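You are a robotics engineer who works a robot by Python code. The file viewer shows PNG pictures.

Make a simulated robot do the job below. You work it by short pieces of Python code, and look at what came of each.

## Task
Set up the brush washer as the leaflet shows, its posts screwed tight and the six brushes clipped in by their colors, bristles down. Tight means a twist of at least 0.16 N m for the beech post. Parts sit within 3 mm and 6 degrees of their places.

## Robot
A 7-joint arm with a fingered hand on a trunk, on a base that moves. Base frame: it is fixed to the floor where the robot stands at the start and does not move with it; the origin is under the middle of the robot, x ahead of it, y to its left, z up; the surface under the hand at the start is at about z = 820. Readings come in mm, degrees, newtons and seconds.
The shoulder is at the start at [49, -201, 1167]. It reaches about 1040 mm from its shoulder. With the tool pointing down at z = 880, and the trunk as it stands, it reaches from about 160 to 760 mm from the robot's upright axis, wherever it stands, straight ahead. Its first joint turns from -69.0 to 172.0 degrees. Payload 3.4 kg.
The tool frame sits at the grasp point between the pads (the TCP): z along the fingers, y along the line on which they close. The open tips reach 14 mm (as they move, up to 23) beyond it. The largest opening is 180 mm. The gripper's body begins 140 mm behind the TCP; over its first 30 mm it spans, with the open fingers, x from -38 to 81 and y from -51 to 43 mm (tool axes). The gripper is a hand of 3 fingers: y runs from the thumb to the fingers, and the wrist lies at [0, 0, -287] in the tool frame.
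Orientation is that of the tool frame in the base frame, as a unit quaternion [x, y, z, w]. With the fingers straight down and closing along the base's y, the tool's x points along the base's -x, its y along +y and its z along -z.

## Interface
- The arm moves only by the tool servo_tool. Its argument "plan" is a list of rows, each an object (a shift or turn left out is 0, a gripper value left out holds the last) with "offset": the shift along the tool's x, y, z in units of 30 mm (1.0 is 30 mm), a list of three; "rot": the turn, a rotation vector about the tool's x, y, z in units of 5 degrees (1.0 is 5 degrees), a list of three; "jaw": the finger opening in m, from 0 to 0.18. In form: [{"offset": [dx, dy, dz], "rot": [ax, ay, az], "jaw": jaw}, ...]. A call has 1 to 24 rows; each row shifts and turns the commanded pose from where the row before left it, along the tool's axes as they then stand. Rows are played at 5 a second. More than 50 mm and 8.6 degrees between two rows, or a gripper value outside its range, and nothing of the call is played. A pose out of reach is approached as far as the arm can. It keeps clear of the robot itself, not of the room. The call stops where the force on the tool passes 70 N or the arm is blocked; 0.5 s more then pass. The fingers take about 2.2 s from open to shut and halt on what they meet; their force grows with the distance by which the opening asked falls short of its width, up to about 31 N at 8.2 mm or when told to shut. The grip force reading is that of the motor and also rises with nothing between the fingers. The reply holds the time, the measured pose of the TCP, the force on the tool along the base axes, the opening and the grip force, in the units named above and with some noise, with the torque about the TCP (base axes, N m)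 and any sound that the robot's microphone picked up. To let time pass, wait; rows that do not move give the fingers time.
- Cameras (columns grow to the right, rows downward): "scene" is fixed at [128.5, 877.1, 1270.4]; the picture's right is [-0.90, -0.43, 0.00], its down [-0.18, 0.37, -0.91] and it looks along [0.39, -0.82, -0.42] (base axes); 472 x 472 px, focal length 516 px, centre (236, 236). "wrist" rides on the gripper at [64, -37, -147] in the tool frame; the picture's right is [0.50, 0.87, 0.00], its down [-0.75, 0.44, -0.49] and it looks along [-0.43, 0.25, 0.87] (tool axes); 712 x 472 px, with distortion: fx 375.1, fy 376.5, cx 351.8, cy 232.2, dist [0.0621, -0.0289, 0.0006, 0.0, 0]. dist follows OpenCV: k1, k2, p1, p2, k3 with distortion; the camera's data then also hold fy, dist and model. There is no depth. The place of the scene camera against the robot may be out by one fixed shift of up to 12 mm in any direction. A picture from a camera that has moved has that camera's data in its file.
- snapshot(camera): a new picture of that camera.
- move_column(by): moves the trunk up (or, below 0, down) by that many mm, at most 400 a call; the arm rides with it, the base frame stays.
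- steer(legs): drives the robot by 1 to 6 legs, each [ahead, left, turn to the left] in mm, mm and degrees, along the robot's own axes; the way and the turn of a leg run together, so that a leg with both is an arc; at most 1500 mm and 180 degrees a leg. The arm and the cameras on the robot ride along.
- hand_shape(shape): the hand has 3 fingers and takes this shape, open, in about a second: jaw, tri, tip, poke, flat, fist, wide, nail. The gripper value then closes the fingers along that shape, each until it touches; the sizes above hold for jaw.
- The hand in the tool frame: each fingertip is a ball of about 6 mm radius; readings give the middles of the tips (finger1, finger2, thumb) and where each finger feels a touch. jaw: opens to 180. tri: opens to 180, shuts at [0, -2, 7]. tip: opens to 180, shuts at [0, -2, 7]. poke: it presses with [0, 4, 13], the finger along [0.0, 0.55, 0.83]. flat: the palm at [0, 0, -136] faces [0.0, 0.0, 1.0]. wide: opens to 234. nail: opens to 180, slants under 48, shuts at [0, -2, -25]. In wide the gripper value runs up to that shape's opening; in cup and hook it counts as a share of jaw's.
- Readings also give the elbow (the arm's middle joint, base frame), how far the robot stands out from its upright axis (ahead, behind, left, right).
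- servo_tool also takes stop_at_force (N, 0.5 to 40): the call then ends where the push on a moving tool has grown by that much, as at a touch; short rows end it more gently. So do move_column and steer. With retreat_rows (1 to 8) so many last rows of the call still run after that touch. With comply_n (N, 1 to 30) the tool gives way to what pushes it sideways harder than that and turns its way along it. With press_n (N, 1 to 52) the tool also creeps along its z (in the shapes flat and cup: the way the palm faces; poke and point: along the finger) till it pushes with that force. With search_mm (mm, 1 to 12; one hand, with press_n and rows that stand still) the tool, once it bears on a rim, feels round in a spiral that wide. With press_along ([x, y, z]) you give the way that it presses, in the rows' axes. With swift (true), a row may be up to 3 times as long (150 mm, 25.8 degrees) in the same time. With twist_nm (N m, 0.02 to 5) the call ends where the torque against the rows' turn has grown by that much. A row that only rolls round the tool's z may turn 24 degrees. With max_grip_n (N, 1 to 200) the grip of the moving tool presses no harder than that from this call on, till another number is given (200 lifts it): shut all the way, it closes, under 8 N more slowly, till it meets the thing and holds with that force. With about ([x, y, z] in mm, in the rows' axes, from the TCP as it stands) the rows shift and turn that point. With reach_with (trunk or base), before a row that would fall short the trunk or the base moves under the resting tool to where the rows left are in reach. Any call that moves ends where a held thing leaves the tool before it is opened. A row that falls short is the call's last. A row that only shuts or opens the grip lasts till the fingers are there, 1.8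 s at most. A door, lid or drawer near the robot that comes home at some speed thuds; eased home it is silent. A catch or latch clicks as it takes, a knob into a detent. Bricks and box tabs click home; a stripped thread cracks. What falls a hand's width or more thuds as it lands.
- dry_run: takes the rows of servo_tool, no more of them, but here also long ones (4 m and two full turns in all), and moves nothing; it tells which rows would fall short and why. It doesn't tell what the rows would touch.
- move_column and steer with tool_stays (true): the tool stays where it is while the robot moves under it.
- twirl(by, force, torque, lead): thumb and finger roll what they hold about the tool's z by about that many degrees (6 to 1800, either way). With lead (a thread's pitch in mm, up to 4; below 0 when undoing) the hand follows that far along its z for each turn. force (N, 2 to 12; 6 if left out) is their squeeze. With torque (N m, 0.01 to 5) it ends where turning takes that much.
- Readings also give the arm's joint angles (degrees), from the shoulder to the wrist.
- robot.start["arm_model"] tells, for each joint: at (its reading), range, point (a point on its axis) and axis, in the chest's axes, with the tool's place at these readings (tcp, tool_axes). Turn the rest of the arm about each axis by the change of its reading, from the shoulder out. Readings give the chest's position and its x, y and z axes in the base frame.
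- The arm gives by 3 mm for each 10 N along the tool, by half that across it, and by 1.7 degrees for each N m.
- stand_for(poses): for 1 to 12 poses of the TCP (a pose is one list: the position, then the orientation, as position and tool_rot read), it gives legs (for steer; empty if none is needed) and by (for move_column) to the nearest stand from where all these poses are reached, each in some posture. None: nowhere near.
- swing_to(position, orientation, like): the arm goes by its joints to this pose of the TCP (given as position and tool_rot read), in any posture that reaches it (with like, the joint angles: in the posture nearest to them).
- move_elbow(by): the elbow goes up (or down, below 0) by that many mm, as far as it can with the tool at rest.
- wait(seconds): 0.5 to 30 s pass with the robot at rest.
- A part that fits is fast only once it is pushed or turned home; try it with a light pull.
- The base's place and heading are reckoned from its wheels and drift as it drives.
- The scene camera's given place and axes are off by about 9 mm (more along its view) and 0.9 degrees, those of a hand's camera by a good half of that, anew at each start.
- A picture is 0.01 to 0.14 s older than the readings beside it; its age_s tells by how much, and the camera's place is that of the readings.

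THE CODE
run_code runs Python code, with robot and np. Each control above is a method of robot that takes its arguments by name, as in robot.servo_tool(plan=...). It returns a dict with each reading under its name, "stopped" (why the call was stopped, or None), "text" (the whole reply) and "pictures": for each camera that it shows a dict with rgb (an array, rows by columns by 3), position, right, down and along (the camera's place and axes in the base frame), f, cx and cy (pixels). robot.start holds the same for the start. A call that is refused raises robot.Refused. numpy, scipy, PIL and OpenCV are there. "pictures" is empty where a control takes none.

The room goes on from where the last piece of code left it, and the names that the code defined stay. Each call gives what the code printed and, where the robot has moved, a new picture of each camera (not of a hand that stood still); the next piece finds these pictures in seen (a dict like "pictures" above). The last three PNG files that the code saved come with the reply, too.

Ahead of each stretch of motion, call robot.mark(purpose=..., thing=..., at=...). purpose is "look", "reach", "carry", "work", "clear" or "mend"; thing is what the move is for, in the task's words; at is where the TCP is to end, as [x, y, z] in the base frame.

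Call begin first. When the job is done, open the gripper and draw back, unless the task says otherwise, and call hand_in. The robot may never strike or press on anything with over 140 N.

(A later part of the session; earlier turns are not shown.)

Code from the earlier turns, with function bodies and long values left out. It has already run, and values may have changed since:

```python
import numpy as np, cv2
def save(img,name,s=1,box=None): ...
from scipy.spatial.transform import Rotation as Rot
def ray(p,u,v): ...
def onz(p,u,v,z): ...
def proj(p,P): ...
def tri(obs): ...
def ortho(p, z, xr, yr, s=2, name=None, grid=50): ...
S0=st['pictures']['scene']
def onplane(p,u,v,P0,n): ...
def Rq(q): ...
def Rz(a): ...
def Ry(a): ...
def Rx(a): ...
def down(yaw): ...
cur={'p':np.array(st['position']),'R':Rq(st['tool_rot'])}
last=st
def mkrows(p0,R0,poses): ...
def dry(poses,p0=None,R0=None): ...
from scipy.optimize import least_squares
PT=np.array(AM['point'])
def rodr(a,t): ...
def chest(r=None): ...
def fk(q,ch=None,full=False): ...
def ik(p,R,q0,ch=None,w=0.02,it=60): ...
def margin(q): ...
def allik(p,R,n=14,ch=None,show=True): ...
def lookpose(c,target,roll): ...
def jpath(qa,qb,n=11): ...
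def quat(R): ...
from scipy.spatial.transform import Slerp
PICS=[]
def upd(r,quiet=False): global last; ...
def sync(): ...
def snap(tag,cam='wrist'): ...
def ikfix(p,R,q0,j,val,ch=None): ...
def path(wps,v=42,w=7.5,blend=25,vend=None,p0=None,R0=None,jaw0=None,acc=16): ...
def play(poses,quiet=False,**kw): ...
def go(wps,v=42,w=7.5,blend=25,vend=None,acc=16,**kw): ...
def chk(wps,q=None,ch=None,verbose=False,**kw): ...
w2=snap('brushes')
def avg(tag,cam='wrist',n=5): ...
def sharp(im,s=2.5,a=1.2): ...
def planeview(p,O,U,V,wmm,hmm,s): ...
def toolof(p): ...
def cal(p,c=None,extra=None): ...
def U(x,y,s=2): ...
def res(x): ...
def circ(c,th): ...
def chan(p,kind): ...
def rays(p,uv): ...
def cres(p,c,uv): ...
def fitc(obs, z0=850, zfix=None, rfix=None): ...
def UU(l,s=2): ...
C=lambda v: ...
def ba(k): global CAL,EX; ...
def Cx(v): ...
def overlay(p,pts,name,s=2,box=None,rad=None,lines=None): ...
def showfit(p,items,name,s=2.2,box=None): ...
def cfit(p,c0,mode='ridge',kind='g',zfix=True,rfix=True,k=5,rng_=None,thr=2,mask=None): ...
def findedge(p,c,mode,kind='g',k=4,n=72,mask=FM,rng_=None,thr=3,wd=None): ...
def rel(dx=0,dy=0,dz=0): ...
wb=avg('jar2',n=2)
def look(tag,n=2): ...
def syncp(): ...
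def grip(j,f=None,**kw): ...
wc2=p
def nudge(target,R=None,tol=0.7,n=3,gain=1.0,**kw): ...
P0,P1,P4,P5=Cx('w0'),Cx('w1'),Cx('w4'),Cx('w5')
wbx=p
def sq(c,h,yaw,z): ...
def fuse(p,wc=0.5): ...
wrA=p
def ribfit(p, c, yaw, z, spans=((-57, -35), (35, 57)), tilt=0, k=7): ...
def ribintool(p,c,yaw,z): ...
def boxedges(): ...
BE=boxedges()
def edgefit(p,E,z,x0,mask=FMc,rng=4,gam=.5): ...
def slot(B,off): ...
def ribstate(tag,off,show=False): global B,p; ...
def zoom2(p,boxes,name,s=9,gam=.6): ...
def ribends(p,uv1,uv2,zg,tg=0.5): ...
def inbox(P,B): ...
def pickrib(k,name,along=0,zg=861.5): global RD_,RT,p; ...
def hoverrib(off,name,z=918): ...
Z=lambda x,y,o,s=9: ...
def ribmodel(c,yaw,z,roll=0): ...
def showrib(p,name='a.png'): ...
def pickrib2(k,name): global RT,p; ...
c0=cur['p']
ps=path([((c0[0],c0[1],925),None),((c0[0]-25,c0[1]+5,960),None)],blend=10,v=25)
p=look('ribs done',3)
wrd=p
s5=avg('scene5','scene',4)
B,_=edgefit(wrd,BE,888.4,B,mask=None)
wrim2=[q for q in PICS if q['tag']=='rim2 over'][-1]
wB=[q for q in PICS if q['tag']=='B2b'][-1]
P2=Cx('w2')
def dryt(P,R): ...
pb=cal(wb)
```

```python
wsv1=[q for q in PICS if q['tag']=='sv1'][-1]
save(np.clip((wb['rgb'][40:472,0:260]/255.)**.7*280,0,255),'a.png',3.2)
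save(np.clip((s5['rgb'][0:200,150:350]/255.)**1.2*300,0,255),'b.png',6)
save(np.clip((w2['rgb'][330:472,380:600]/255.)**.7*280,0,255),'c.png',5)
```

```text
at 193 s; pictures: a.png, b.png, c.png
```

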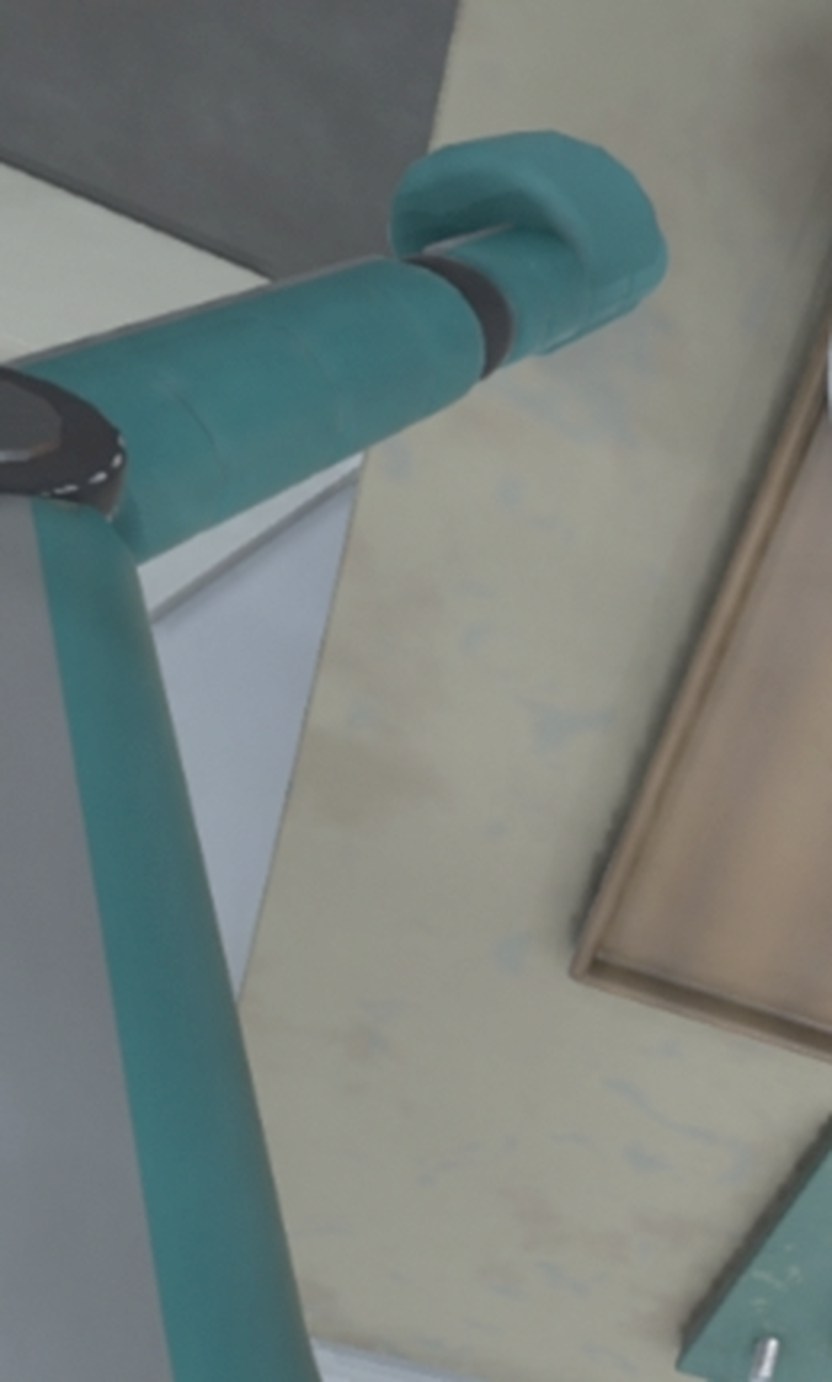

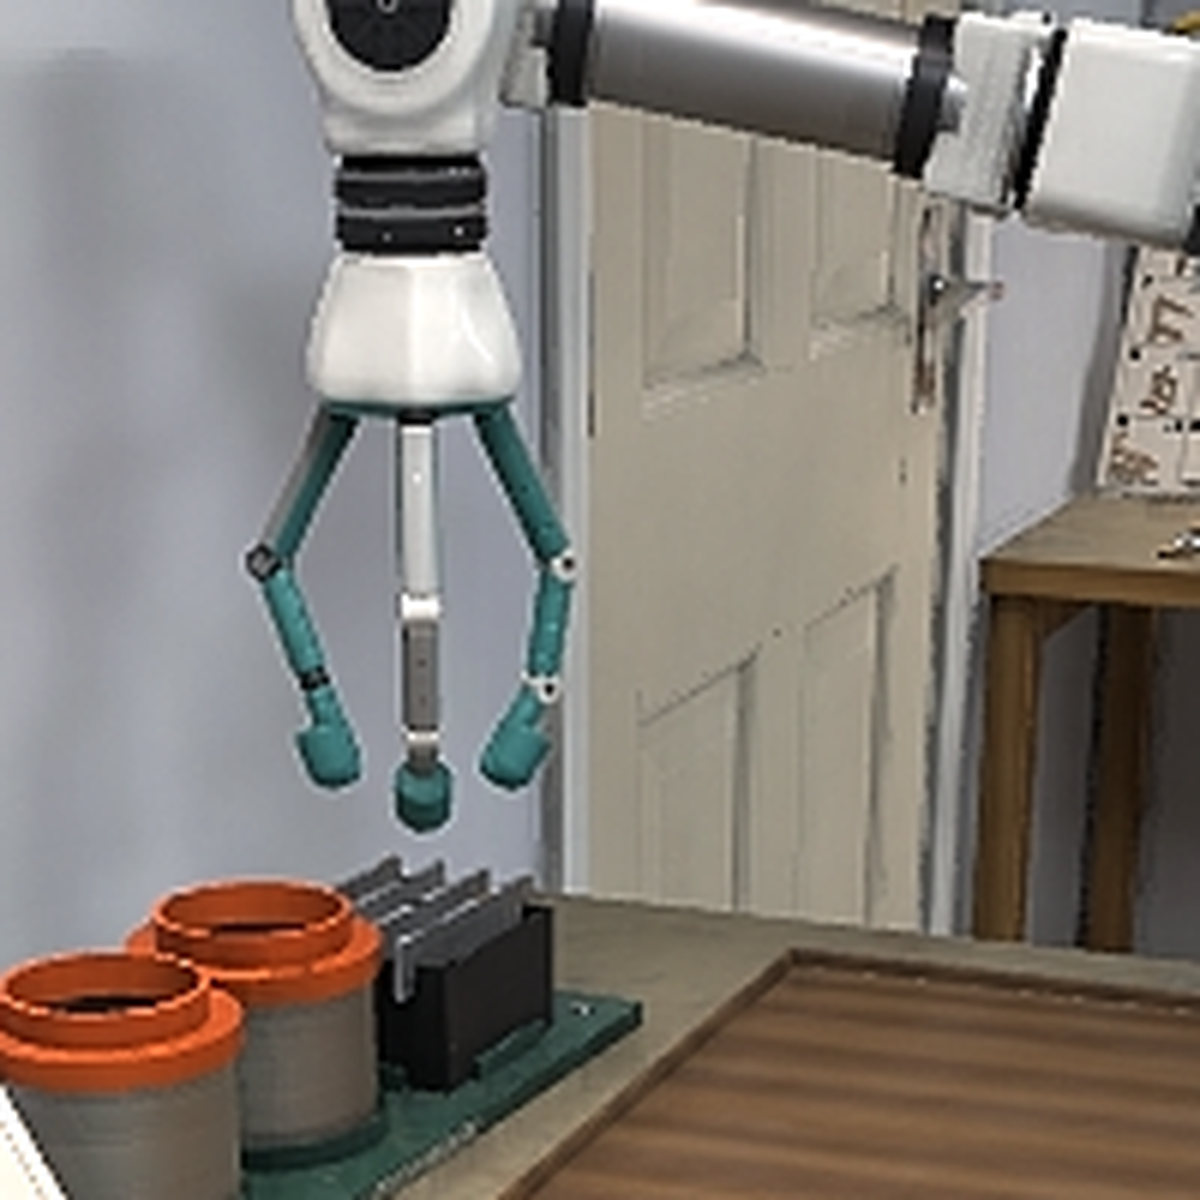

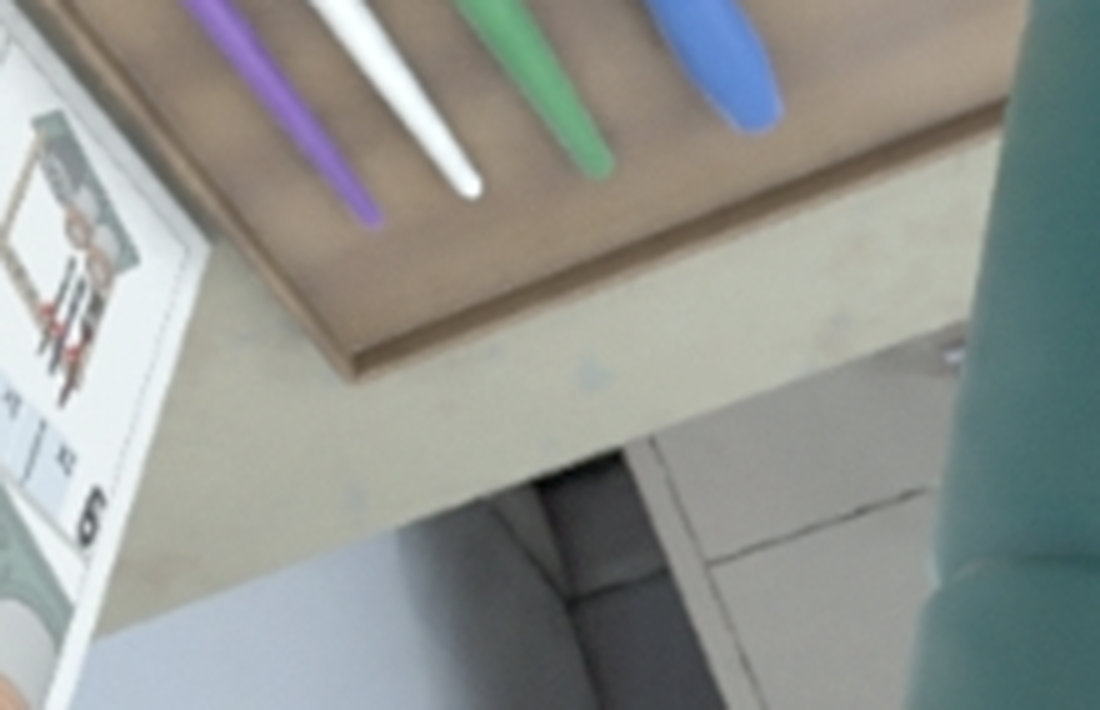

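```python
Za=lambda x,y:(x/3.2-.5,40+y/3.2-.5)
print('door foot',onz(pb,*Za(5,162),5),onz(pb,*Za(270,280),5))
S0['cam']='scene'
SP=[((489.1,-275.5,882),U(922,499,3)),((373.2,-278.4,882),U(1067,517,3)),((551.7,-51,881.7),U(733,583,3)),((547,49,881.7),U(675,635,3)),((447,44.3,881.7),U(819,657,3)),((451.7,-55.7,881.7),U(867,599,3)),
((680.6,-342.5,835),U(749,500,3)),((776,-344,846),U(648,480,3)),((539,291.5,831),U(481,885,3)),((553.8,325,831),U(417,904,3)),((312.1,46.2,858.7),U(1030,725,3)),((402.4,50.6,858.7),U(882,708,3))]
def f(c): return np.r_[np.concatenate([proj(cal(S0,c),P)-uv for P,uv in SP])/.7,c[:3]/9,c[3:]/1]
s=least_squares(f,np.zeros(6),loss='soft_l1');CALS=s.x;print(CALS,(s.fun[:-6]*.7).reshape(-1,2).T)
Sc=cal(s5)
def vline(obs):
    A=[];b=[]
    for p_,u,v in obs:
        o,d=ray(p_,u,v);n=np.array([-d[1],d[0]]);n/=np.linalg.norm(n);A.append(n);b.append(n@o[:2])
    return np.linalg.lstsq(np.array(A),np.array(b),rcond=None)[0]
print('frame/wall',vline([(pb,*Za(158,622)),(pb,*Za(356,482)),(Sc,150+545/6-.5,300/6),(Sc,150+545/6-.5,700/6)]))
print('frame front',vline([(pb,*Za(155,608)),(pb,*Za(356,470)),(Sc,150+560/6-.5,300/6),(Sc,150+562/6-.5,800/6)]))
for q,uv in ((P5,(200,598)),(P5,(560,660)),(P5,(1000,772)),(P4,(200,533)),(P4,(600,668)),(P4,(900,778))): print(onz(q,*U(*uv),823.5))
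```

```text
door foot [  928.04 -1182.41     5.  ] [ 920.99 -974.92    5.  ]
[17.43  1.11  3.53 -0.99 -0.77  0.7 ] [[ 0.33  0.13 -0.13 -0.61  0.1   0.75 -2.37  0.19 -0.17  1.16 -0.59  0.04]
 [ 0.44  0.15 -0.61 -0.76 -0.65  0.31  1.17 -0.35 -0.26  1.74  1.15 -1.06]]
frame/wall [ 905.5  -775.68]
frame front [ 897.25 -778.95]
[ 874.68 -485.87  823.5 ]
[ 857.63 -300.23  823.5 ]
[855.99 -18.7  823.5 ]
[ 863.52 -235.6   823.5 ]
[849.32 -12.1  823.5 ]
[838.88 202.48 823.5 ]
at 193 s; pictures: none, as the robot has not moved
```

```python
c0_,C0_=np.array([33.,-4.5,1168]),Ry(5.7)
def stand(th,yc,dz,clear=22):
    cs=[Rz(th)[:2,:2]@np.array([a*256,b*238]) for a in(-1,1) for b in(-1,1)]
    xc=min(274.5-.048*(yc+c[1])-clear-c[0] for c in cs)
    return (np.array([xc,yc,dz])+Rz(th)@c0_,Rz(th)@C0_),xc
def upR(Rpick,az=0,pickyaw=2.8):
    # turn that takes the part's long axis (+y) to +z and tool z to azimuth az
    M=np.array([[0,0,-1.],[-1,0,0],[0,1,0]]);return Rz(az)@M@Rz(-pickyaw)@Rpick
def track(seq,q,ch,n=8):
    res=[];p0,R0=fk(q,ch)
    for p1,R1 in seq:
        sl=Slerp([0,1],Rot.from_matrix([R0,R1]));we=0;mm=999
        for t in np.linspace(0,1,n+1)[1:]:
            q,e,a,el=ik(p0+(np.array(p1)-p0)*t,sl(t).as_matrix(),q,ch,it=12);we=max(we,e+5*a);mm=min(mm,margin(q))
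        res.append((round(we),round(mm),q.round(),el.round()));p0,R0=np.array(p1,float),R1
    return res
def evalstand(th,yc,dz,py=272.8,show=False):
    ch,xc=stand(th,yc,dz);Rp=down(py);out=[]
    def start(P,R):
        best=None
        for j2 in(10,50):
            for j7 in(-100,20,120):
                q,e,a,_=ik(P,R,[95,j2,-90,90,-90,90,j7],ch,it=30)
                if e<2 and a<1 and q[4]<0 and q[0]>20 and(best is None or margin(q)>margin(best)):best=q
        return best
    T={'postR':[((352,220,846),Rp),((380,150,1000),Rp),((776,-344,970),upR(Rp,0))],
       'postL':[((305,220,846),Rp),((380,150,1000),Rp),((783,27,970),upR(Rp,-10))],
       'topR':[((776,-344,1070),down(90)),((776,-344,1160),down(90))],'topL':[((783,27,1070),down(90)),((783,27,1160),down(90))],
       'purple':[((548,440,838),Rp),((480,350,1000),Rp),((750,-280,1130),upR(Rp,0))],
       'red':[((478,230,838),Rp),((480,200,1000),Rp),((755,-30,1130),upR(Rp,0))]}
    for k,seq in T.items():
        q=start(*seq[0])
        if q is None: out.append((k,'X'));continue
        r=track(seq[1:],q,ch);out.append((k,max(x[0] for x in r),min([round(margin(q))]+[x[1] for x in r])))
        if show: print(k,q.round(),[(x[2].tolist(),x[3].tolist()) for x in r[-1:]])
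    print(th,yc,dz,py,'xc',round(xc),'sh',(ch[0]+ch[1]@PT[1]).round(),out)
for th,yc in((45,0),(45,-150),(60,0),(60,-150),(90,0),(90,-200)):
    for dz in(100,250): evalstand(th,yc,dz)
```

```text
45 0 100 272.8 xc -97 sh [  80. -106. 1268.] [('postR', 0, 0), ('postL', 41, 0), ('topR', 158, 0), ('topL', 0, 10), ('purple', 0, 0), ('red', 43, 0)]
45 0 250 272.8 xc -97 sh [  80. -106. 1418.] [('postR', 0, 0), ('postL', 56, 0), ('topR', 0, 10), ('topL', 0, 23), ('purple', 'X'), ('red', 21, 0)]
45 -150 100 272.8 xc -90 sh [  87. -256. 1268.] [('postR', 56, 0), ('postL', 0, 0), ('topR', 0, 6), ('topL', 'X'), ('purple', 'X'), ('red', 13, 0)]
45 -150 250 272.8 xc -90 sh [  87. -256. 1418.] [('postR', 0, 0), ('postL', 0, 0), ('topR', 0, 21), ('topL', 'X'), ('purple', 'X'), ('red', 31, 0)]
60 0 100 272.8 xc -87 sh [ 112.  -57. 1268.] [('postR', 73, 0), ('postL', 97, 0), ('topR', 3, 0), ('topL', 0, 4), ('purple', 61, 0), ('red', 69, 0)]
60 0 250 272.8 xc -87 sh [ 112.  -57. 1418.] [('postR', 49, 0), ('postL', 224, 0), ('topR', 0, 23), ('topL', 0, 21), ('purple', 107, 0), ('red', 130, 0)]
60 -150 100 272.8 xc -79 sh [ 119. -207. 1268.] [('postR', 103, 0), ('postL', 0, 0), ('topR', 0, 0), ('topL', 0, 9), ('purple', 'X'), ('red', 0, 0)]
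60 -150 250 272.8 xc -79 sh [ 119. -207. 1418.] [('postR', 102, 0), ('postL', 3, 0), ('topR', 0, 25), ('topL', 0, 22), ('purple', 'X'), ('red', 70, 0)]
90 0 100 272.8 xc 2 sh [ 202.   50. 1268.] [('postR', 329, 0), ('postL', 97, 0), ('topR', 0, 1), ('topL', 0, 11), ('purple', 228, 0), ('red', 208, 0)]
90 0 250 272.8 xc 2 sh [ 202.   50. 1418.] [('postR', 305, 0), ('postL', 212, 0), ('topR', 0, 1), ('topL', 0, 12), ('purple', 266, 0), ('red', 166, 0)]
90 -200 100 272.8 xc 12 sh [ 212. -150. 1268.] [('postR', 213, 0), ('postL', 4, 0), ('topR', 0, 0), ('topL', 0, 15), ('purple', 118, 0), ('red', 26, 0)]
90 -200 250 272.8 xc 12 sh [ 212. -150. 1418.] [('postR', 271, 0), ('postL', 18, 0), ('topR', 0, 2), ('topL', 0, 31), ('purple', 164, 0), ('red', 0, 0)]
at 193 s; pictures: none, as the robot has not moved
```

```python
def evalstand(th,yc,dz,py=272.8,show=False,clear=22,only=None):
    ch,xc=stand(th,yc,dz,clear);Rp=down(py);out=[]
    def start(P,R):
        best=None
        for j2 in(10,50):
            for j7 in(-100,60):
                q,e,a,_=ik(P,R,[95,j2,-90,90,90,-90,j7],ch,it=30)
                if e<2 and a<1 and q[4]>0 and q[0]>20 and(best is None or margin(q)>margin(best)):best=q
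        return best
    T={'postR':[((352,220,846),Rp),((380,150,1000),Rp),((776,-344,970),upR(Rp,0))],
       'postL':[((305,220,846),Rp),((380,150,1000),Rp),((783,27,970),upR(Rp,-10))],
       'topR':[((776,-344,1050),down(270)),((776,-344,1140),down(270))],'topL':[((783,27,1050),down(270)),((783,27,1140),down(270))],
       'purple':[((548,440,838),Rp),((480,350,1000),Rp),((750,-280,1130),upR(Rp,0))],
       'red':[((478,230,838),Rp),((480,200,1000),Rp),((755,-30,1130),upR(Rp,0))]}
    for k,seq in T.items():
        if only and k not in only: continue
        q=start(*seq[0])
        if q is None: out.append((k,'X'));continue
        r=track(seq[1:],q,ch);out.append((k,max(x[0] for x in r),min([round(margin(q))]+[x[1] for x in r])))
        if show: print(k,q.round(),[(x[2].tolist(),x[3].tolist()) for x in r[-1:]])
    print(th,yc,dz,py,'xc',round(xc),'sh',(ch[0]+ch[1]@PT[1]).round(),out)
for th,yc,dz in((0,0,0),(0,0,150),(2.8,200,0),(2.8,200,150),(45,-50,100),(60,-50,100),(60,-50,200),(90,-150,100),(90,-150,200)):
    evalstand(th,yc,dz,clear=8 if th<5 else 22,show=th in(60,2.8) and dz>=150)
```

```text
0 0 0 272.8 xc -1 sh [  49. -200. 1168.] [('postR', 2, 0), ('postL', 0, 0), ('topR', 'X'), ('topL', 'X'), ('purple', 'X'), ('red', 0, 0)]
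0 0 150 272.8 xc -1 sh [  49. -200. 1318.] [('postR', 0, 0), ('postL', 149, 0), ('topR', 0, 16), ('topL', 'X'), ('purple', 'X'), ('red', 0, 0)]
2.8 200 0 272.8 xc 0 sh [  60.    2. 1168.] [('postR', 158, 0), ('postL', 'X'), ('topR', 'X'), ('topL', 16, 4), ('purple', 63, 0), ('red', 0, 0)]
postR [  68.   30. -100.  133.   57.  -90.  106.] [([21.0, 18.0, 32.0, 81.0, 76.0, -34.0, 25.0], [189.0, -130.0, 978.0])]
postL [  65.   29. -102.  139.   52.  -93.  112.] [([16.0, -23.0, 12.0, 84.0, -54.0, -3.0, 120.0], [150.0, 150.0, 972.0])]
topL [ 97.  22. -90.  53.  91. -91.  34.] [([105.0, 20.0, -90.0, 49.0, 95.0, -98.0, 32.0], [433.0, -78.0, 1376.0])]
purple [ 76.  -8. -95.  70.  72. -82.  80.] [([6.0, 50.0, -2.0, 96.0, -23.0, -9.0, 163.0], [107.0, -290.0, 1070.0])]
red [ 73.  27. -96. 114.  65. -84.  90.] [([24.0, 43.0, -36.0, 109.0, -37.0, -43.0, 171.0], [189.0, -242.0, 1048.0])]
2.8 200 150 272.8 xc 0 sh [  60.    2. 1318.] [('postR', 21, 0), ('postL', 19, 0), ('topR', 'X'), ('topL', 0, 17), ('purple', 0, 0), ('red', 0, 0)]
45 -50 100 272.8 xc -95 sh [  82. -156. 1268.] [('postR', 43, 0), ('postL', 0, 0), ('topR', 0, 5), ('topL', 0, 11), ('purple', 'X'), ('red', 0, 0)]
60 -50 100 272.8 xc -84 sh [ 114. -107. 1268.] [('postR', 120, 0), ('postL', 221, 0), ('topR', 0, 6), ('topL', 0, 5), ('purple', 52, 0), ('red', 40, 0)]
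postR [ 63.  60. -92. 122.  59. -74. 125.] [([139.0, 147.0, -133.0, 85.0, -25.0, -16.0, 172.0], [209.0, -403.0, 1139.0])]
postL [ 61.  57. -93. 126.  56. -77. 131.] [([154.0, 147.0, -147.0, 98.0, -35.0, -27.0, 172.0], [240.0, -340.0, 1086.0])]
topR [ 86. 105. -91.  63.  97. -82.  17.] [([80.0, 105.0, -72.0, 62.0, 93.0, -94.0, 17.0], [409.0, -355.0, 1399.0])]
topL [ 89.  78. -87.  71.  90. -86.  53.] [([97.0, 77.0, -82.0, 70.0, 87.0, -99.0, 52.0], [491.0, -192.0, 1376.0])]
purple [ 75.  24. -87.  44.  81. -72.  78.] [([131.0, 147.0, -130.0, 113.0, -24.0, -40.0, 172.0], [194.0, -432.0, 1174.0])]
red [ 67.  62. -91. 106.  69. -68. 105.] [([150.0, 147.0, -147.0, 116.0, -38.0, -43.0, 172.0], [229.0, -359.0, 1099.0])]
60 -50 200 272.8 xc -84 sh [ 114. -107. 1368.] [('postR', 155, 0), ('postL', 268, 0), ('topR', 0, 21), ('topL', 0, 16), ('purple', 96, 0), ('red', 90, 0)]
90 -150 100 272.8 xc 9 sh [ 210. -100. 1268.] [('postR', 365, 0), ('postL', 125, 0), ('topR', 'X'), ('topL', 0, 18), ('purple', 200, 0), ('red', 102, 0)]
90 -150 200 272.8 xc 9 sh [ 210. -100. 1368.] [('postR', 381, 0), ('postL', 189, 0), ('topR', 0, 0), ('topL', 0, 25), ('purple', 305, 0), ('red', 104, 0)]
at 193 s; pictures: none, as the robot has not moved
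```

```python
def family(p,R,ch=None,j1s=range(0,150,15)):
    for sgn in(-1,1):
        for j1 in j1s:
            best=None
            for q0 in([j1,30,-60,90,-90,sgn*45,0],[j1,30,-30,90,90,sgn*45,0],[j1,30,0,90,0,sgn*45,0],[j1,30,-90,90,-140,sgn*45,-90],[j1,30,-90,90,0,sgn*45,130]):
                q,e=ikfix(np.array(p,float),R,q0,0,j1,ch)
                if e<1 and q[5]*sgn>0: best=q;break
            if best is not None: print('  ',best.round(),'m',round(margin(best)),'el',fk(best,ch,full=True)[2][3].round())
family((776,-344,970),upR(down(272.8),0),j1s=range(15,140,20))
for py in (272.8,212.8,92.8):
    Rp=down(py)
    seq=[((560,-50,980),down((90+py)/2)),((352,220,900),Rp),((352,220,846),Rp),((400,130,1020),Rp),((776,-344,990),upR(Rp,0))]
    r=robot.dry_run(plan=mkrows(cur['p'],cur['R'],seq));print(py,r['text'].split('\n')[0])
```

```text
[ 35. -20.  34. 111.  26. -54.  40.] m 3 el [254. -87. 859.]
   [  55.   66.  -76.   98.  -48.  -39. -146.] m 26 el [ 198. -538. 1050.]
   [  75.   67. -101.   98.  -47.  -44. -137.] m 35 el [ 218. -542. 1097.]
   [  95.   64. -127.   98.  -46.  -50. -128.] m 20 el [ 242. -536. 1145.]
   [115. -10. 139. 105.  -5. -84. -47.] m 8 el [ 420. -154. 1271.]
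   [ 55.  67. -60. 110. 160.  40.   4.] m 4 el [ 197. -543. 1062.]
   [ 75.  68. -85. 111. 156.  45.  15.] m 8 el [ 216. -545. 1107.]
   [  95.   65. -111.  111.  155.   50.   26.] m 9 el [ 239. -538. 1153.]
   [ 115.   56. -139.  111.  154.   59.   41.] m 8 el [ 280. -507. 1221.]
272.8 every row is in reach
212.8 every row is in reach
92.8 every row is in reach
at 193 s; pictures: scene, wrist
```

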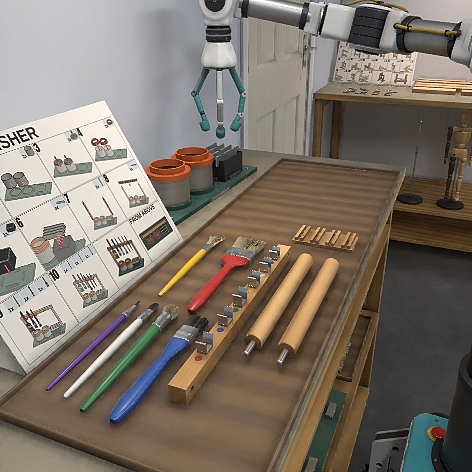

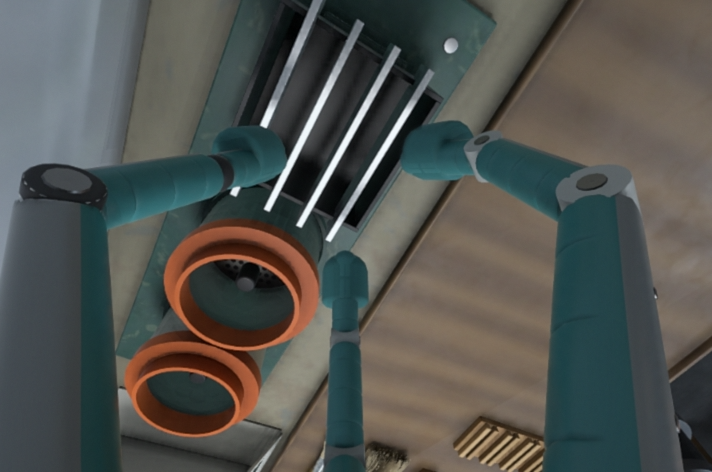

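```python
Zb=lambda x,y:(270+x/5-.5,220+y/5-.5)
print('table corner',onz(Sc,*U(1218,500,3),824))
for uv in((597,100),(545,470),(497,860)):
    print([onplane(Sc,*Zb(*uv),(0,y,0),(0,1,0)) for y in(-520,-560,-590)])
for uv in((497,870),(440,1070),(388,1255)):
    print('shelf',[onz(Sc,*Zb(*uv),z) for z in(120,170,220)])
print('frame',[onz(Sc,*Zb(530,1062),z) for z in(130,180,230)],'wheel',onz(Sc,*Zb(470,1240),100))
```

```text
table corner [ 299.61 -552.93  824.  ]
[array([ 314.74, -520.  ,  612.44]), array([ 320.53, -560.  ,  593.54]), array([ 324.87, -590.  ,  579.36])]
[array([ 318.53, -520.  ,  357.48]), array([ 324.43, -560.  ,  331.23]), array([ 328.85, -590.  ,  311.54])]
[array([ 318.79, -520.  ,   45.43]), array([ 324.7 , -560.  ,   10.18]), array([ 329.13, -590.  ,  -16.26])]
shelf [array([ 304.25, -426.52,  120.  ]), array([ 295.96, -370.17,  170.  ]), array([ 287.68, -313.83,  220.  ])]
shelf [array([ 296.46, -251.99,  120.  ]), array([ 288.51, -203.25,  170.  ]), array([ 280.56, -154.51,  220.  ])]
shelf [array([ 290.05, -116.32,  120.  ]), array([282.38, -73.49, 170.  ]), array([274.71, -30.65, 220.  ])]
frame [array([ 250.34, -269.58,  130.  ]), array([ 244.35, -219.64,  180.  ]), array([ 238.36, -169.69,  230.  ])] wheel [ 255.84 -161.65  100.  ]
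at 193 s; pictures: none, as the robot has not moved
```

```python
robot.mark(purpose='reach',thing='first post',at=[352,222,846])
r=upd(robot.move_column(by=120));print(r['chest position'],r['chest axes'],r['trunk travel left (down, up)'])
```

```text
t 195.0 stop None p [716.2, -261.5, 1079.4] F [-0.5, 0.5, 0.1] T [0.02, 0.01, -0.02] open 59.6 gf 0.1 q [93.8, 29.5, -79.2, 42.0, -97.7, 99.9, 13.7]
[10.7, -5.2, 1288.4] [[0.9998, 0.0001, -0.0203], [0.0, 1.0, 0.0042], [0.0203, -0.0042, 0.9998]] [-395.0, 148.0]
at 195 s; pictures: scene, wrist
```

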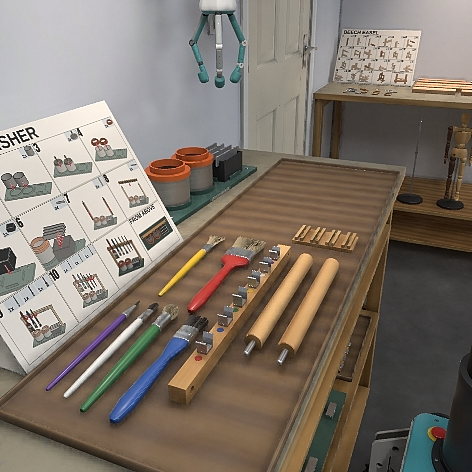

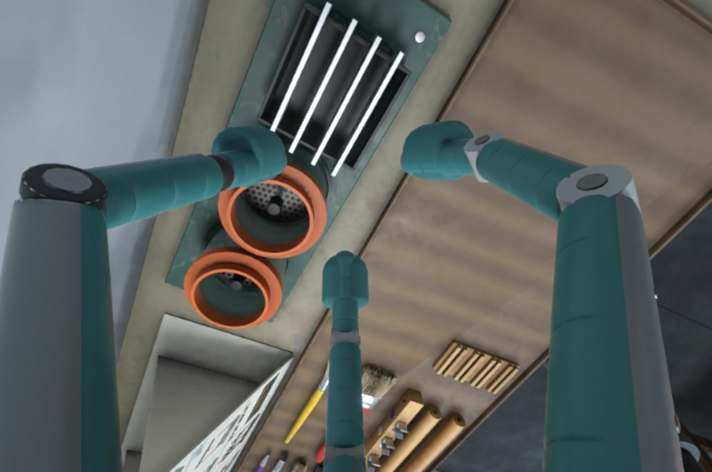

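```python
pre=look('pre steer',2)
r=upd(robot.steer(legs=[[20,0,2.6]]));print(r['robot x, y, heading'],r['chest position'],r['text'].split('\n')[-1])
sync();post=look('post steer',2)
def locate(p,ref,z,xr,yr,s=2,mref=None,mp=None):
    # shift and turn (about the window's middle) that takes picture p's map onto ref's
    def prep(q,m):
        im=ortho(q,z,xr,yr,s).astype(np.float32).mean(2);mm=dict(q);mm['rgb']=np.repeat(((1-m)*255).astype(np.uint8)[...,None],3,2);ok=cv2.erode((ortho(mm,z,xr,yr,s)[...,0]>250).astype(np.uint8),np.ones((9,9),np.uint8))
        im=np.log(im+10);w=ok.astype(np.float32);hp=cv2.GaussianBlur(im,(0,0),1)-cv2.GaussianBlur(im*w,(0,0),8)/(cv2.GaussianBlur(w,(0,0),8)+1e-3);return hp*w,ok
    a,oa=prep(ref,mref);b,ob=prep(p,mp);M=np.eye(2,3,dtype=np.float32)
    (dx,dy),_=cv2.phaseCorrelate(a,b);M[:,2]=dx,dy
    cc,M=cv2.findTransformECC(a*oa,b,M,cv2.MOTION_EUCLIDEAN,(3,100,1e-6),ob,3)
    H,W=a.shape;c=np.array([W/2-.5,H/2-.5,1]);d=M@c-c[:2]
    return np.array([-d[1]/s,-d[0]/s]),-np.degrees(np.arctan2(M[1,0],M[0,0])),cc   # where things appear in p, less where in ref
def fmask(p):
    m=np.zeros((472,712),np.uint8);o=last['opening'];k=np.clip(o/180,0,1)
    L=lambda a,b:tuple(int(round(x+(y-x)*k)) for x,y in zip(a,b))
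    cv2.fillPoly(m,[np.array([L((0,472),(0,472)),L((0,400),(0,150)),L((105,180),(0,145)),L((265,165),(48,100)),L((275,145),(52,40)),L((345,150),(140,45)),L((352,215),(158,100)),L((285,228),(120,145)),L((185,250),(72,212)),L((172,472),(112,472))])],1)
    cv2.fillPoly(m,[np.array([L((712,472),(712,472)),L((712,400),(712,150)),L((560,180),(712,145)),L((425,158),(645,95)),L((412,148),(632,38)),L((345,150),(545,45)),L((340,215),(530,100)),L((420,220),(568,135)),L((478,250),(600,212)),L((503,472),(552,472))])],1)
    cv2.fillPoly(m,[np.array([L((316,195),(318,330)),L((376,195),(374,330)),(376,472),(316,472)])],1)
    return m
m60=fmask(post)
print(locate(post,pre,834,(640,820),(-375,-290),3,m60,m60))
print(locate(post,pre,826.5,(350,640),(-330,0),2,m60,m60))
```

```text
t 196.3 stop None p [746.1, -227.8, 1079.0] F [-0.7, 0.0, 0.7] T [-0.05, 0.02, -0.04] open 59.6 gf 0.1 q [93.8, 29.6, -79.2, 42.2, -97.7, 99.9, 13.8]
[19.0, -0.2, 2.7] [30.3, -5.6, 1289.7] chest axes: [[0.9988, 0.045, -0.0198], [-0.045, 0.999, 0.0041], [0.0199, -0.0032, 0.9998]]
(array([-6.91,  7.52]), np.float32(-0.29282397), 0.7203925630792738)
(array([-0.47, -0.58]), np.float32(0.08641935), 0.8880515417767)
at 196 s; pictures: scene, wrist
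```

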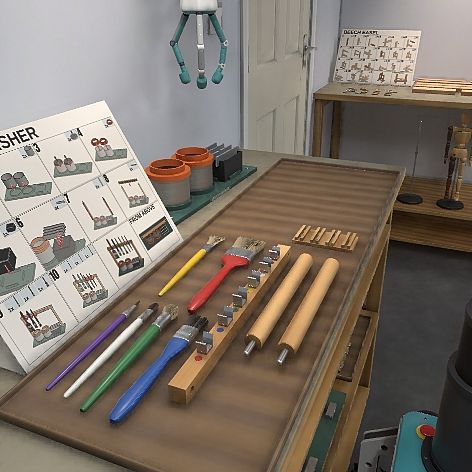

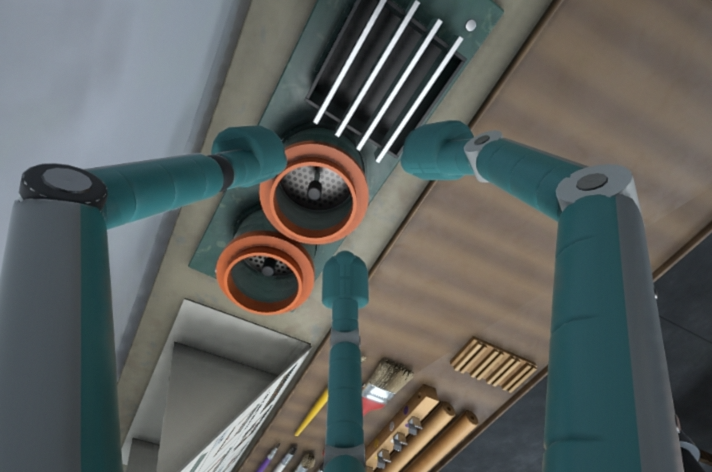

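```python
RP=down(272.75)
robot.mark(purpose='reach',thing='first post',at=[315,222,846])
wp=[((560,-40,1050),down(175)),((350,190,1005),down(262)),((315,222,990),RP)]
chk(wp,w=8.3);r=dry(wp)
if r['text'].startswith('every'):
    ps=path(wp,w=8.3);play([(x[0],x[1],50) for x in ps])
    r=upd(robot.move_column(by=-90));sync();print(r['chest position'],r['elbow'])
    p=look('post2');wp2=p;save(p['rgb'],'a.png',2.2);ortho(p,839.5,(270,400),(70,400),4.8,'b.png',grid=10)
```

```text
chk worst 0.0 margin 16.3 end q [ 99.36  -6.19 -99.19  95.81 -82.63  79.2  -79.55]
every row is in reach
fingertips at the last pose, as now bent (base frame): [[331.0, 253.0, 983.0], [334.0, 191.0, 983.0], [279.0, 219.0, 983.0]]
t 201.6 stop None p [313.8, 222.6, 988.6] F [-0.3, 0.6, 1.1] T [0.0, 0.0, 0.02] open 48.3 gf 0.1 q [85.1, -5.7, -86.7, 95.8, -95.4, 94.6, -79.0]
   joints allow a turn about the tool's z of : [250.0, -90.0]
  err [-1.2  0.6 -1.4] [-0.08  0.08 -0.16] rows 24
t 203.4 stop None p [314.3, 221.3, 902.0] F [-0.1, 0.4, 1.1] T [0.01, -0.03, 0.03] open 48.3 gf 0.0 q [92.2, -6.2, -90.2, 97.8, -91.6, 90.4, -76.2]
[43.7, -0.2, 1200.1] [445.6, -110.8, 1189.7]
at 203 s; pictures: scene, wrist, a.png, b.png
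```

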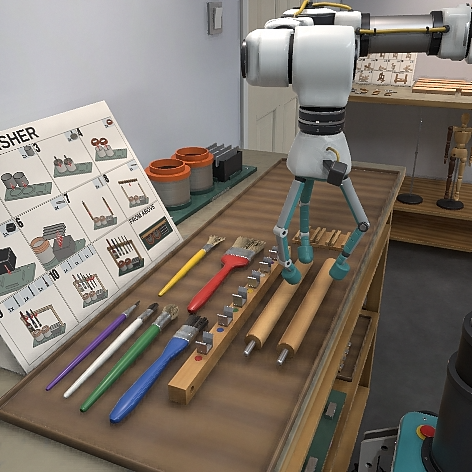

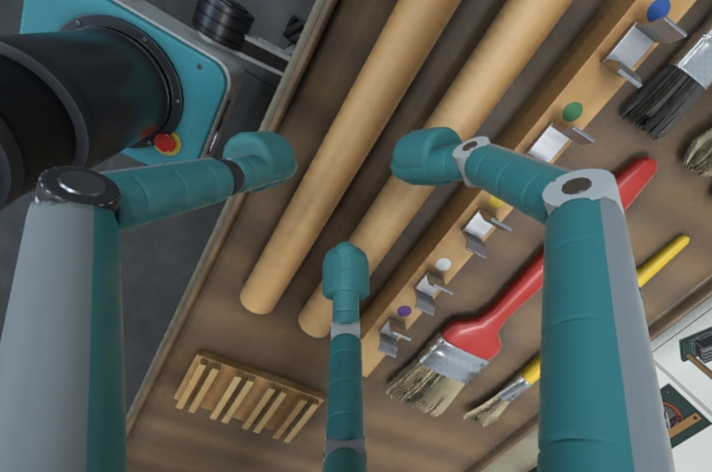

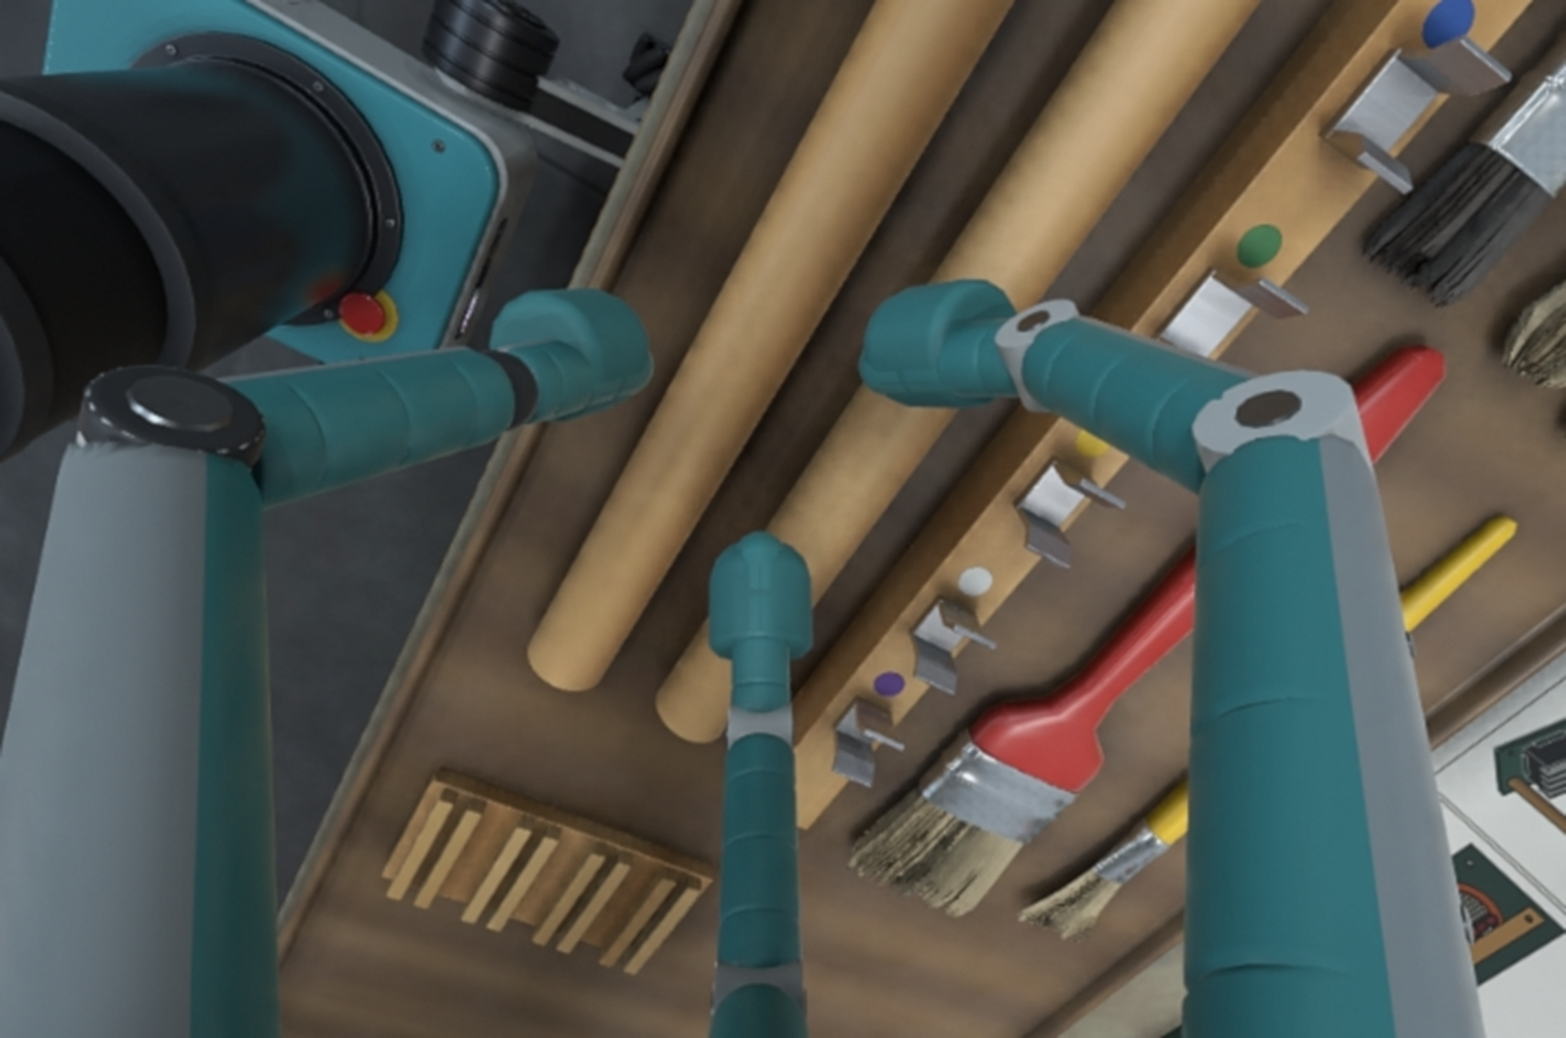

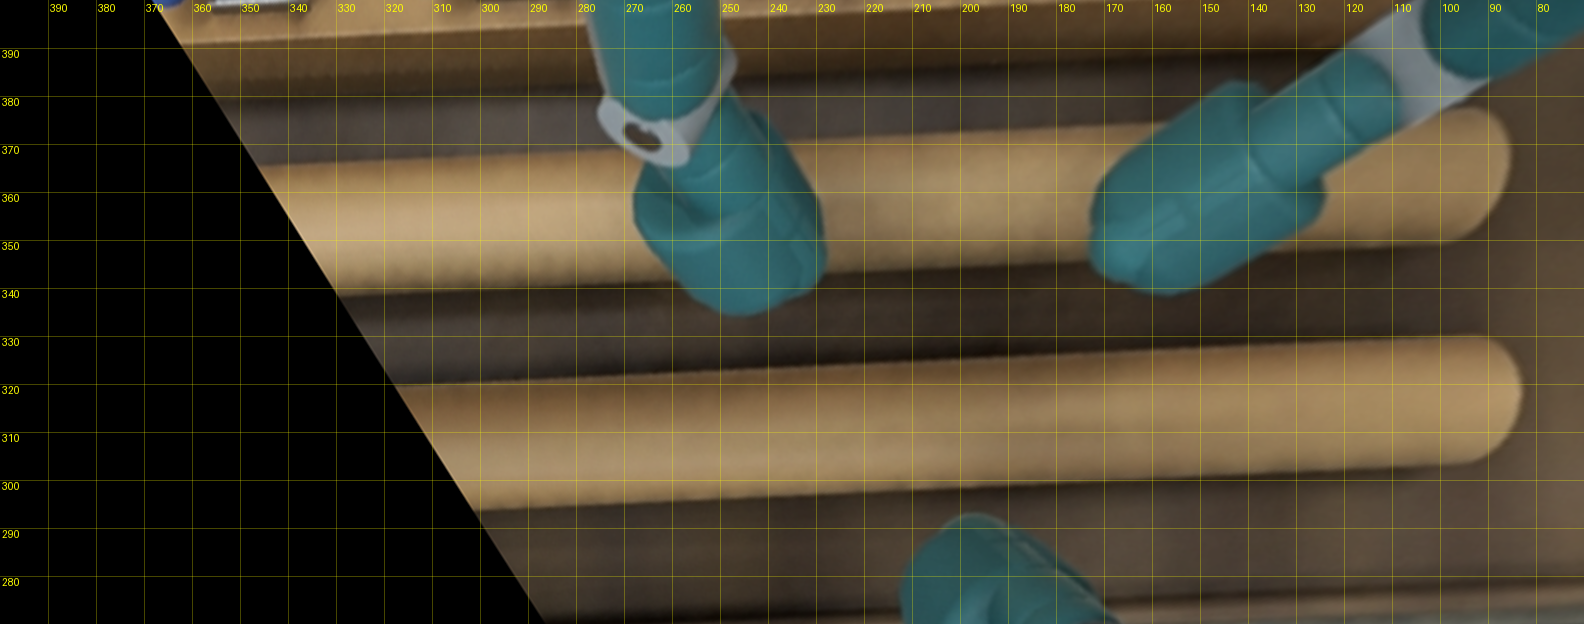

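```python
cur['p']=wp2['tp'].copy()
go([((317.2,222.3,872),RP)],v=16)
r=go([((317.2,222.3,845.5),RP)],v=6,acc=6,stop_at_force=4)
if not r['stopped']:
    r=grip(0,14)
    p=look('post2 held');wph=p;print(p['tp']);ortho(p,839.5,(270,400),(70,400),4.8,'b.png',grid=10)
```

```text
t 205.2 stop None p [318.0, 221.3, 870.5] F [-0.2, 0.1, -1.0] T [0.0, -0.02, -0.01] open 48.3 gf 0.1 q [90.1, -6.0, -92.8, 97.1, -94.3, 88.1, -76.8]
   joints allow a turn about the tool's z of : [250.0, -90.0]
  err [ 0.8 -1.  -1.5] [ 0.09 -0.24  0.  ] rows 3
t 206.9 stop None p [315.2, 221.6, 844.5] F [-0.2, -0.2, 0.5] T [0.01, -0.01, 0.01] open 48.3 gf 0.2 q [88.1, -6.2, -95.1, 96.7, -96.5, 86.3, -76.8]
   joints allow a turn about the tool's z of : [260.0, -90.0]
  err [-2.  -0.7 -1. ] [ 0.09 -0.24  0.  ] rows 5
t 208.1 stop None p [315.4, 221.3, 844.2] F [0.0, -0.1, 0.8] T [-0.02, 0.01, 0.03] open 31.2 gf 10.3 q [88.1, -6.1, -95.1, 96.8, -96.5, 86.3, -76.7]
   mean force : [0.09, 0.0, -0.19]
   touch : [None, [-14.9, 5.5, 8.1], [0.3, -20.5, 5.8]]
   joints allow a turn about the tool's z of : [260.0, -90.0]
  err [-1.8 -1.  -1.3] [ 0.09 -0.24  0.  ] rows 1
  tips [[19.7, 11.1, 8.0], [-14.9, 9.7, 8.2], [0.4, -24.5, 6.4]]
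[315.92 221.27 843.93]
at 208 s; pictures: scene, wrist, b.png
```

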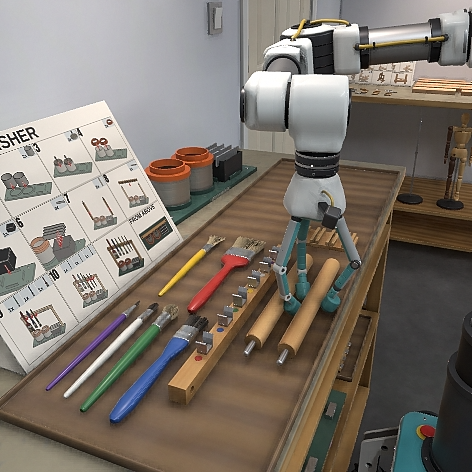

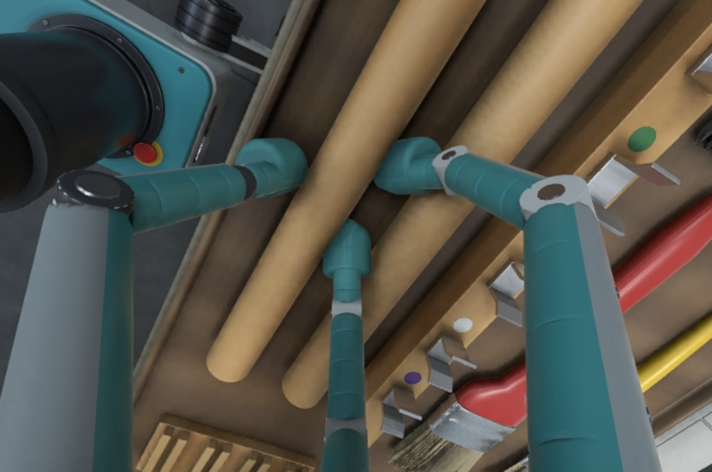

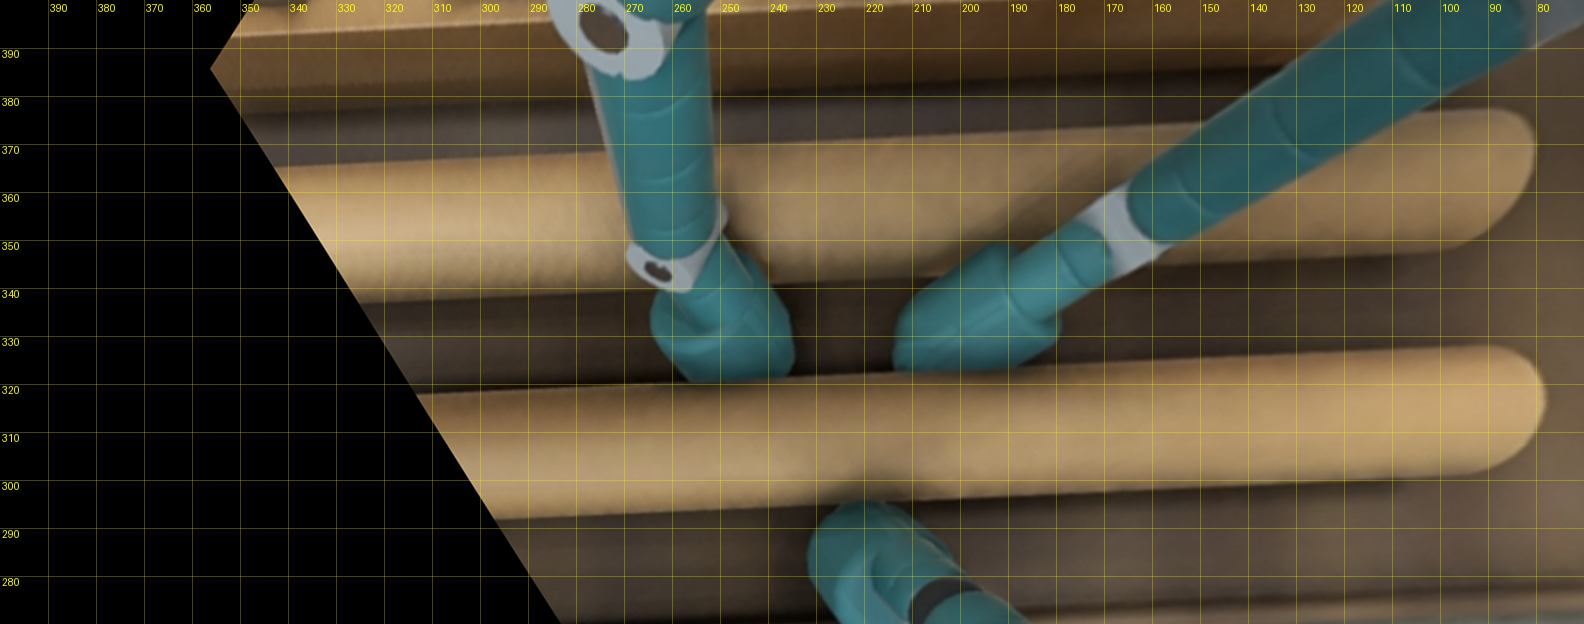

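```python
robot.mark(purpose='carry',thing='first post',at=[776,-344,970])
r=go([((318,218,900),RP),((345,170,1000),RP)],v=30);print(r['fingertips'])
qa=np.array(last['joint angles'])
for az in(45,35,25,10,0,-10):
    for j1 in(60,80):
        q,e=ikfix(np.array((776,-344,990.)),upR(RP,az),[j1,60,-90,90,-110+(40-az),-25,-70-(40-az)],0,j1);print(az,q.round(),round(e,1),fk(q,full=True)[2][3].round())
```

```text
t 210.0 stop None p [344.6, 170.7, 997.3] F [-0.6, 0.0, -0.7] T [-0.01, 0.01, -0.01] open 30.4 gf 13.6 q [99.4, 2.3, -82.1, 101.7, -83.3, 96.8, -80.0]
   touch : [[6.9, 1.9, 3.5], [-6.3, 1.8, 3.9], [0.3, -22.4, 5.5]]
   joints allow a turn about the tool's z of : [320.0, -90.0]
  err [-0.4  0.7 -2.7] [ 0.17 -0.16  0.  ] rows 7
[[7.0, 4.3, 3.9], [-5.2, 6.0, 3.7], [-0.6, -25.5, 7.1]]
45 [  60.   70.  -70.   71. -164.  -43.  -27.] 28.5 [ 226. -540. 1120.]
45 [  80.   68.  -94.   65. -161.  -48.  -24.] 0.0 [ 253. -533. 1157.]
35 [  60.   73.  -69.   79. -164.  -30.  -26.] 0.1 [ 211. -548. 1131.]
35 [  80.   72.  -96.   76. -148.  -34.  -37.] 0.0 [ 227. -546. 1163.]
25 [  60.   75.  -73.   85. -136.  -21.  -53.] 0.0 [ 200. -553. 1136.]
25 [  80.   74. -100.   83. -122.  -27.  -62.] 0.0 [ 215. -552. 1164.]
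10 [  60.   74.  -85.   93.  -73.  -30. -115.] 0.0 [ 203. -551. 1126.]
10 [  80.   73. -109.   93.  -70.  -35. -112.] 0.0 [ 219. -549. 1157.]
0 [  60.   71.  -88.   99.  -50.  -44. -138.] 0.0 [ 217. -542. 1114.]
0 [  80.   70. -113.   99.  -49.  -48. -131.] 0.0 [ 236. -541. 1151.]
-10 [  60.   66.  -89.  103.  -39.  -58. -149.] 0.0 [ 241. -526. 1097.]
-10 [  80.   65. -114.  103.  -36.  -63. -141.] 0.0 [ 264. -524. 1143.]
at 210 s; pictures: scene, wrist
```

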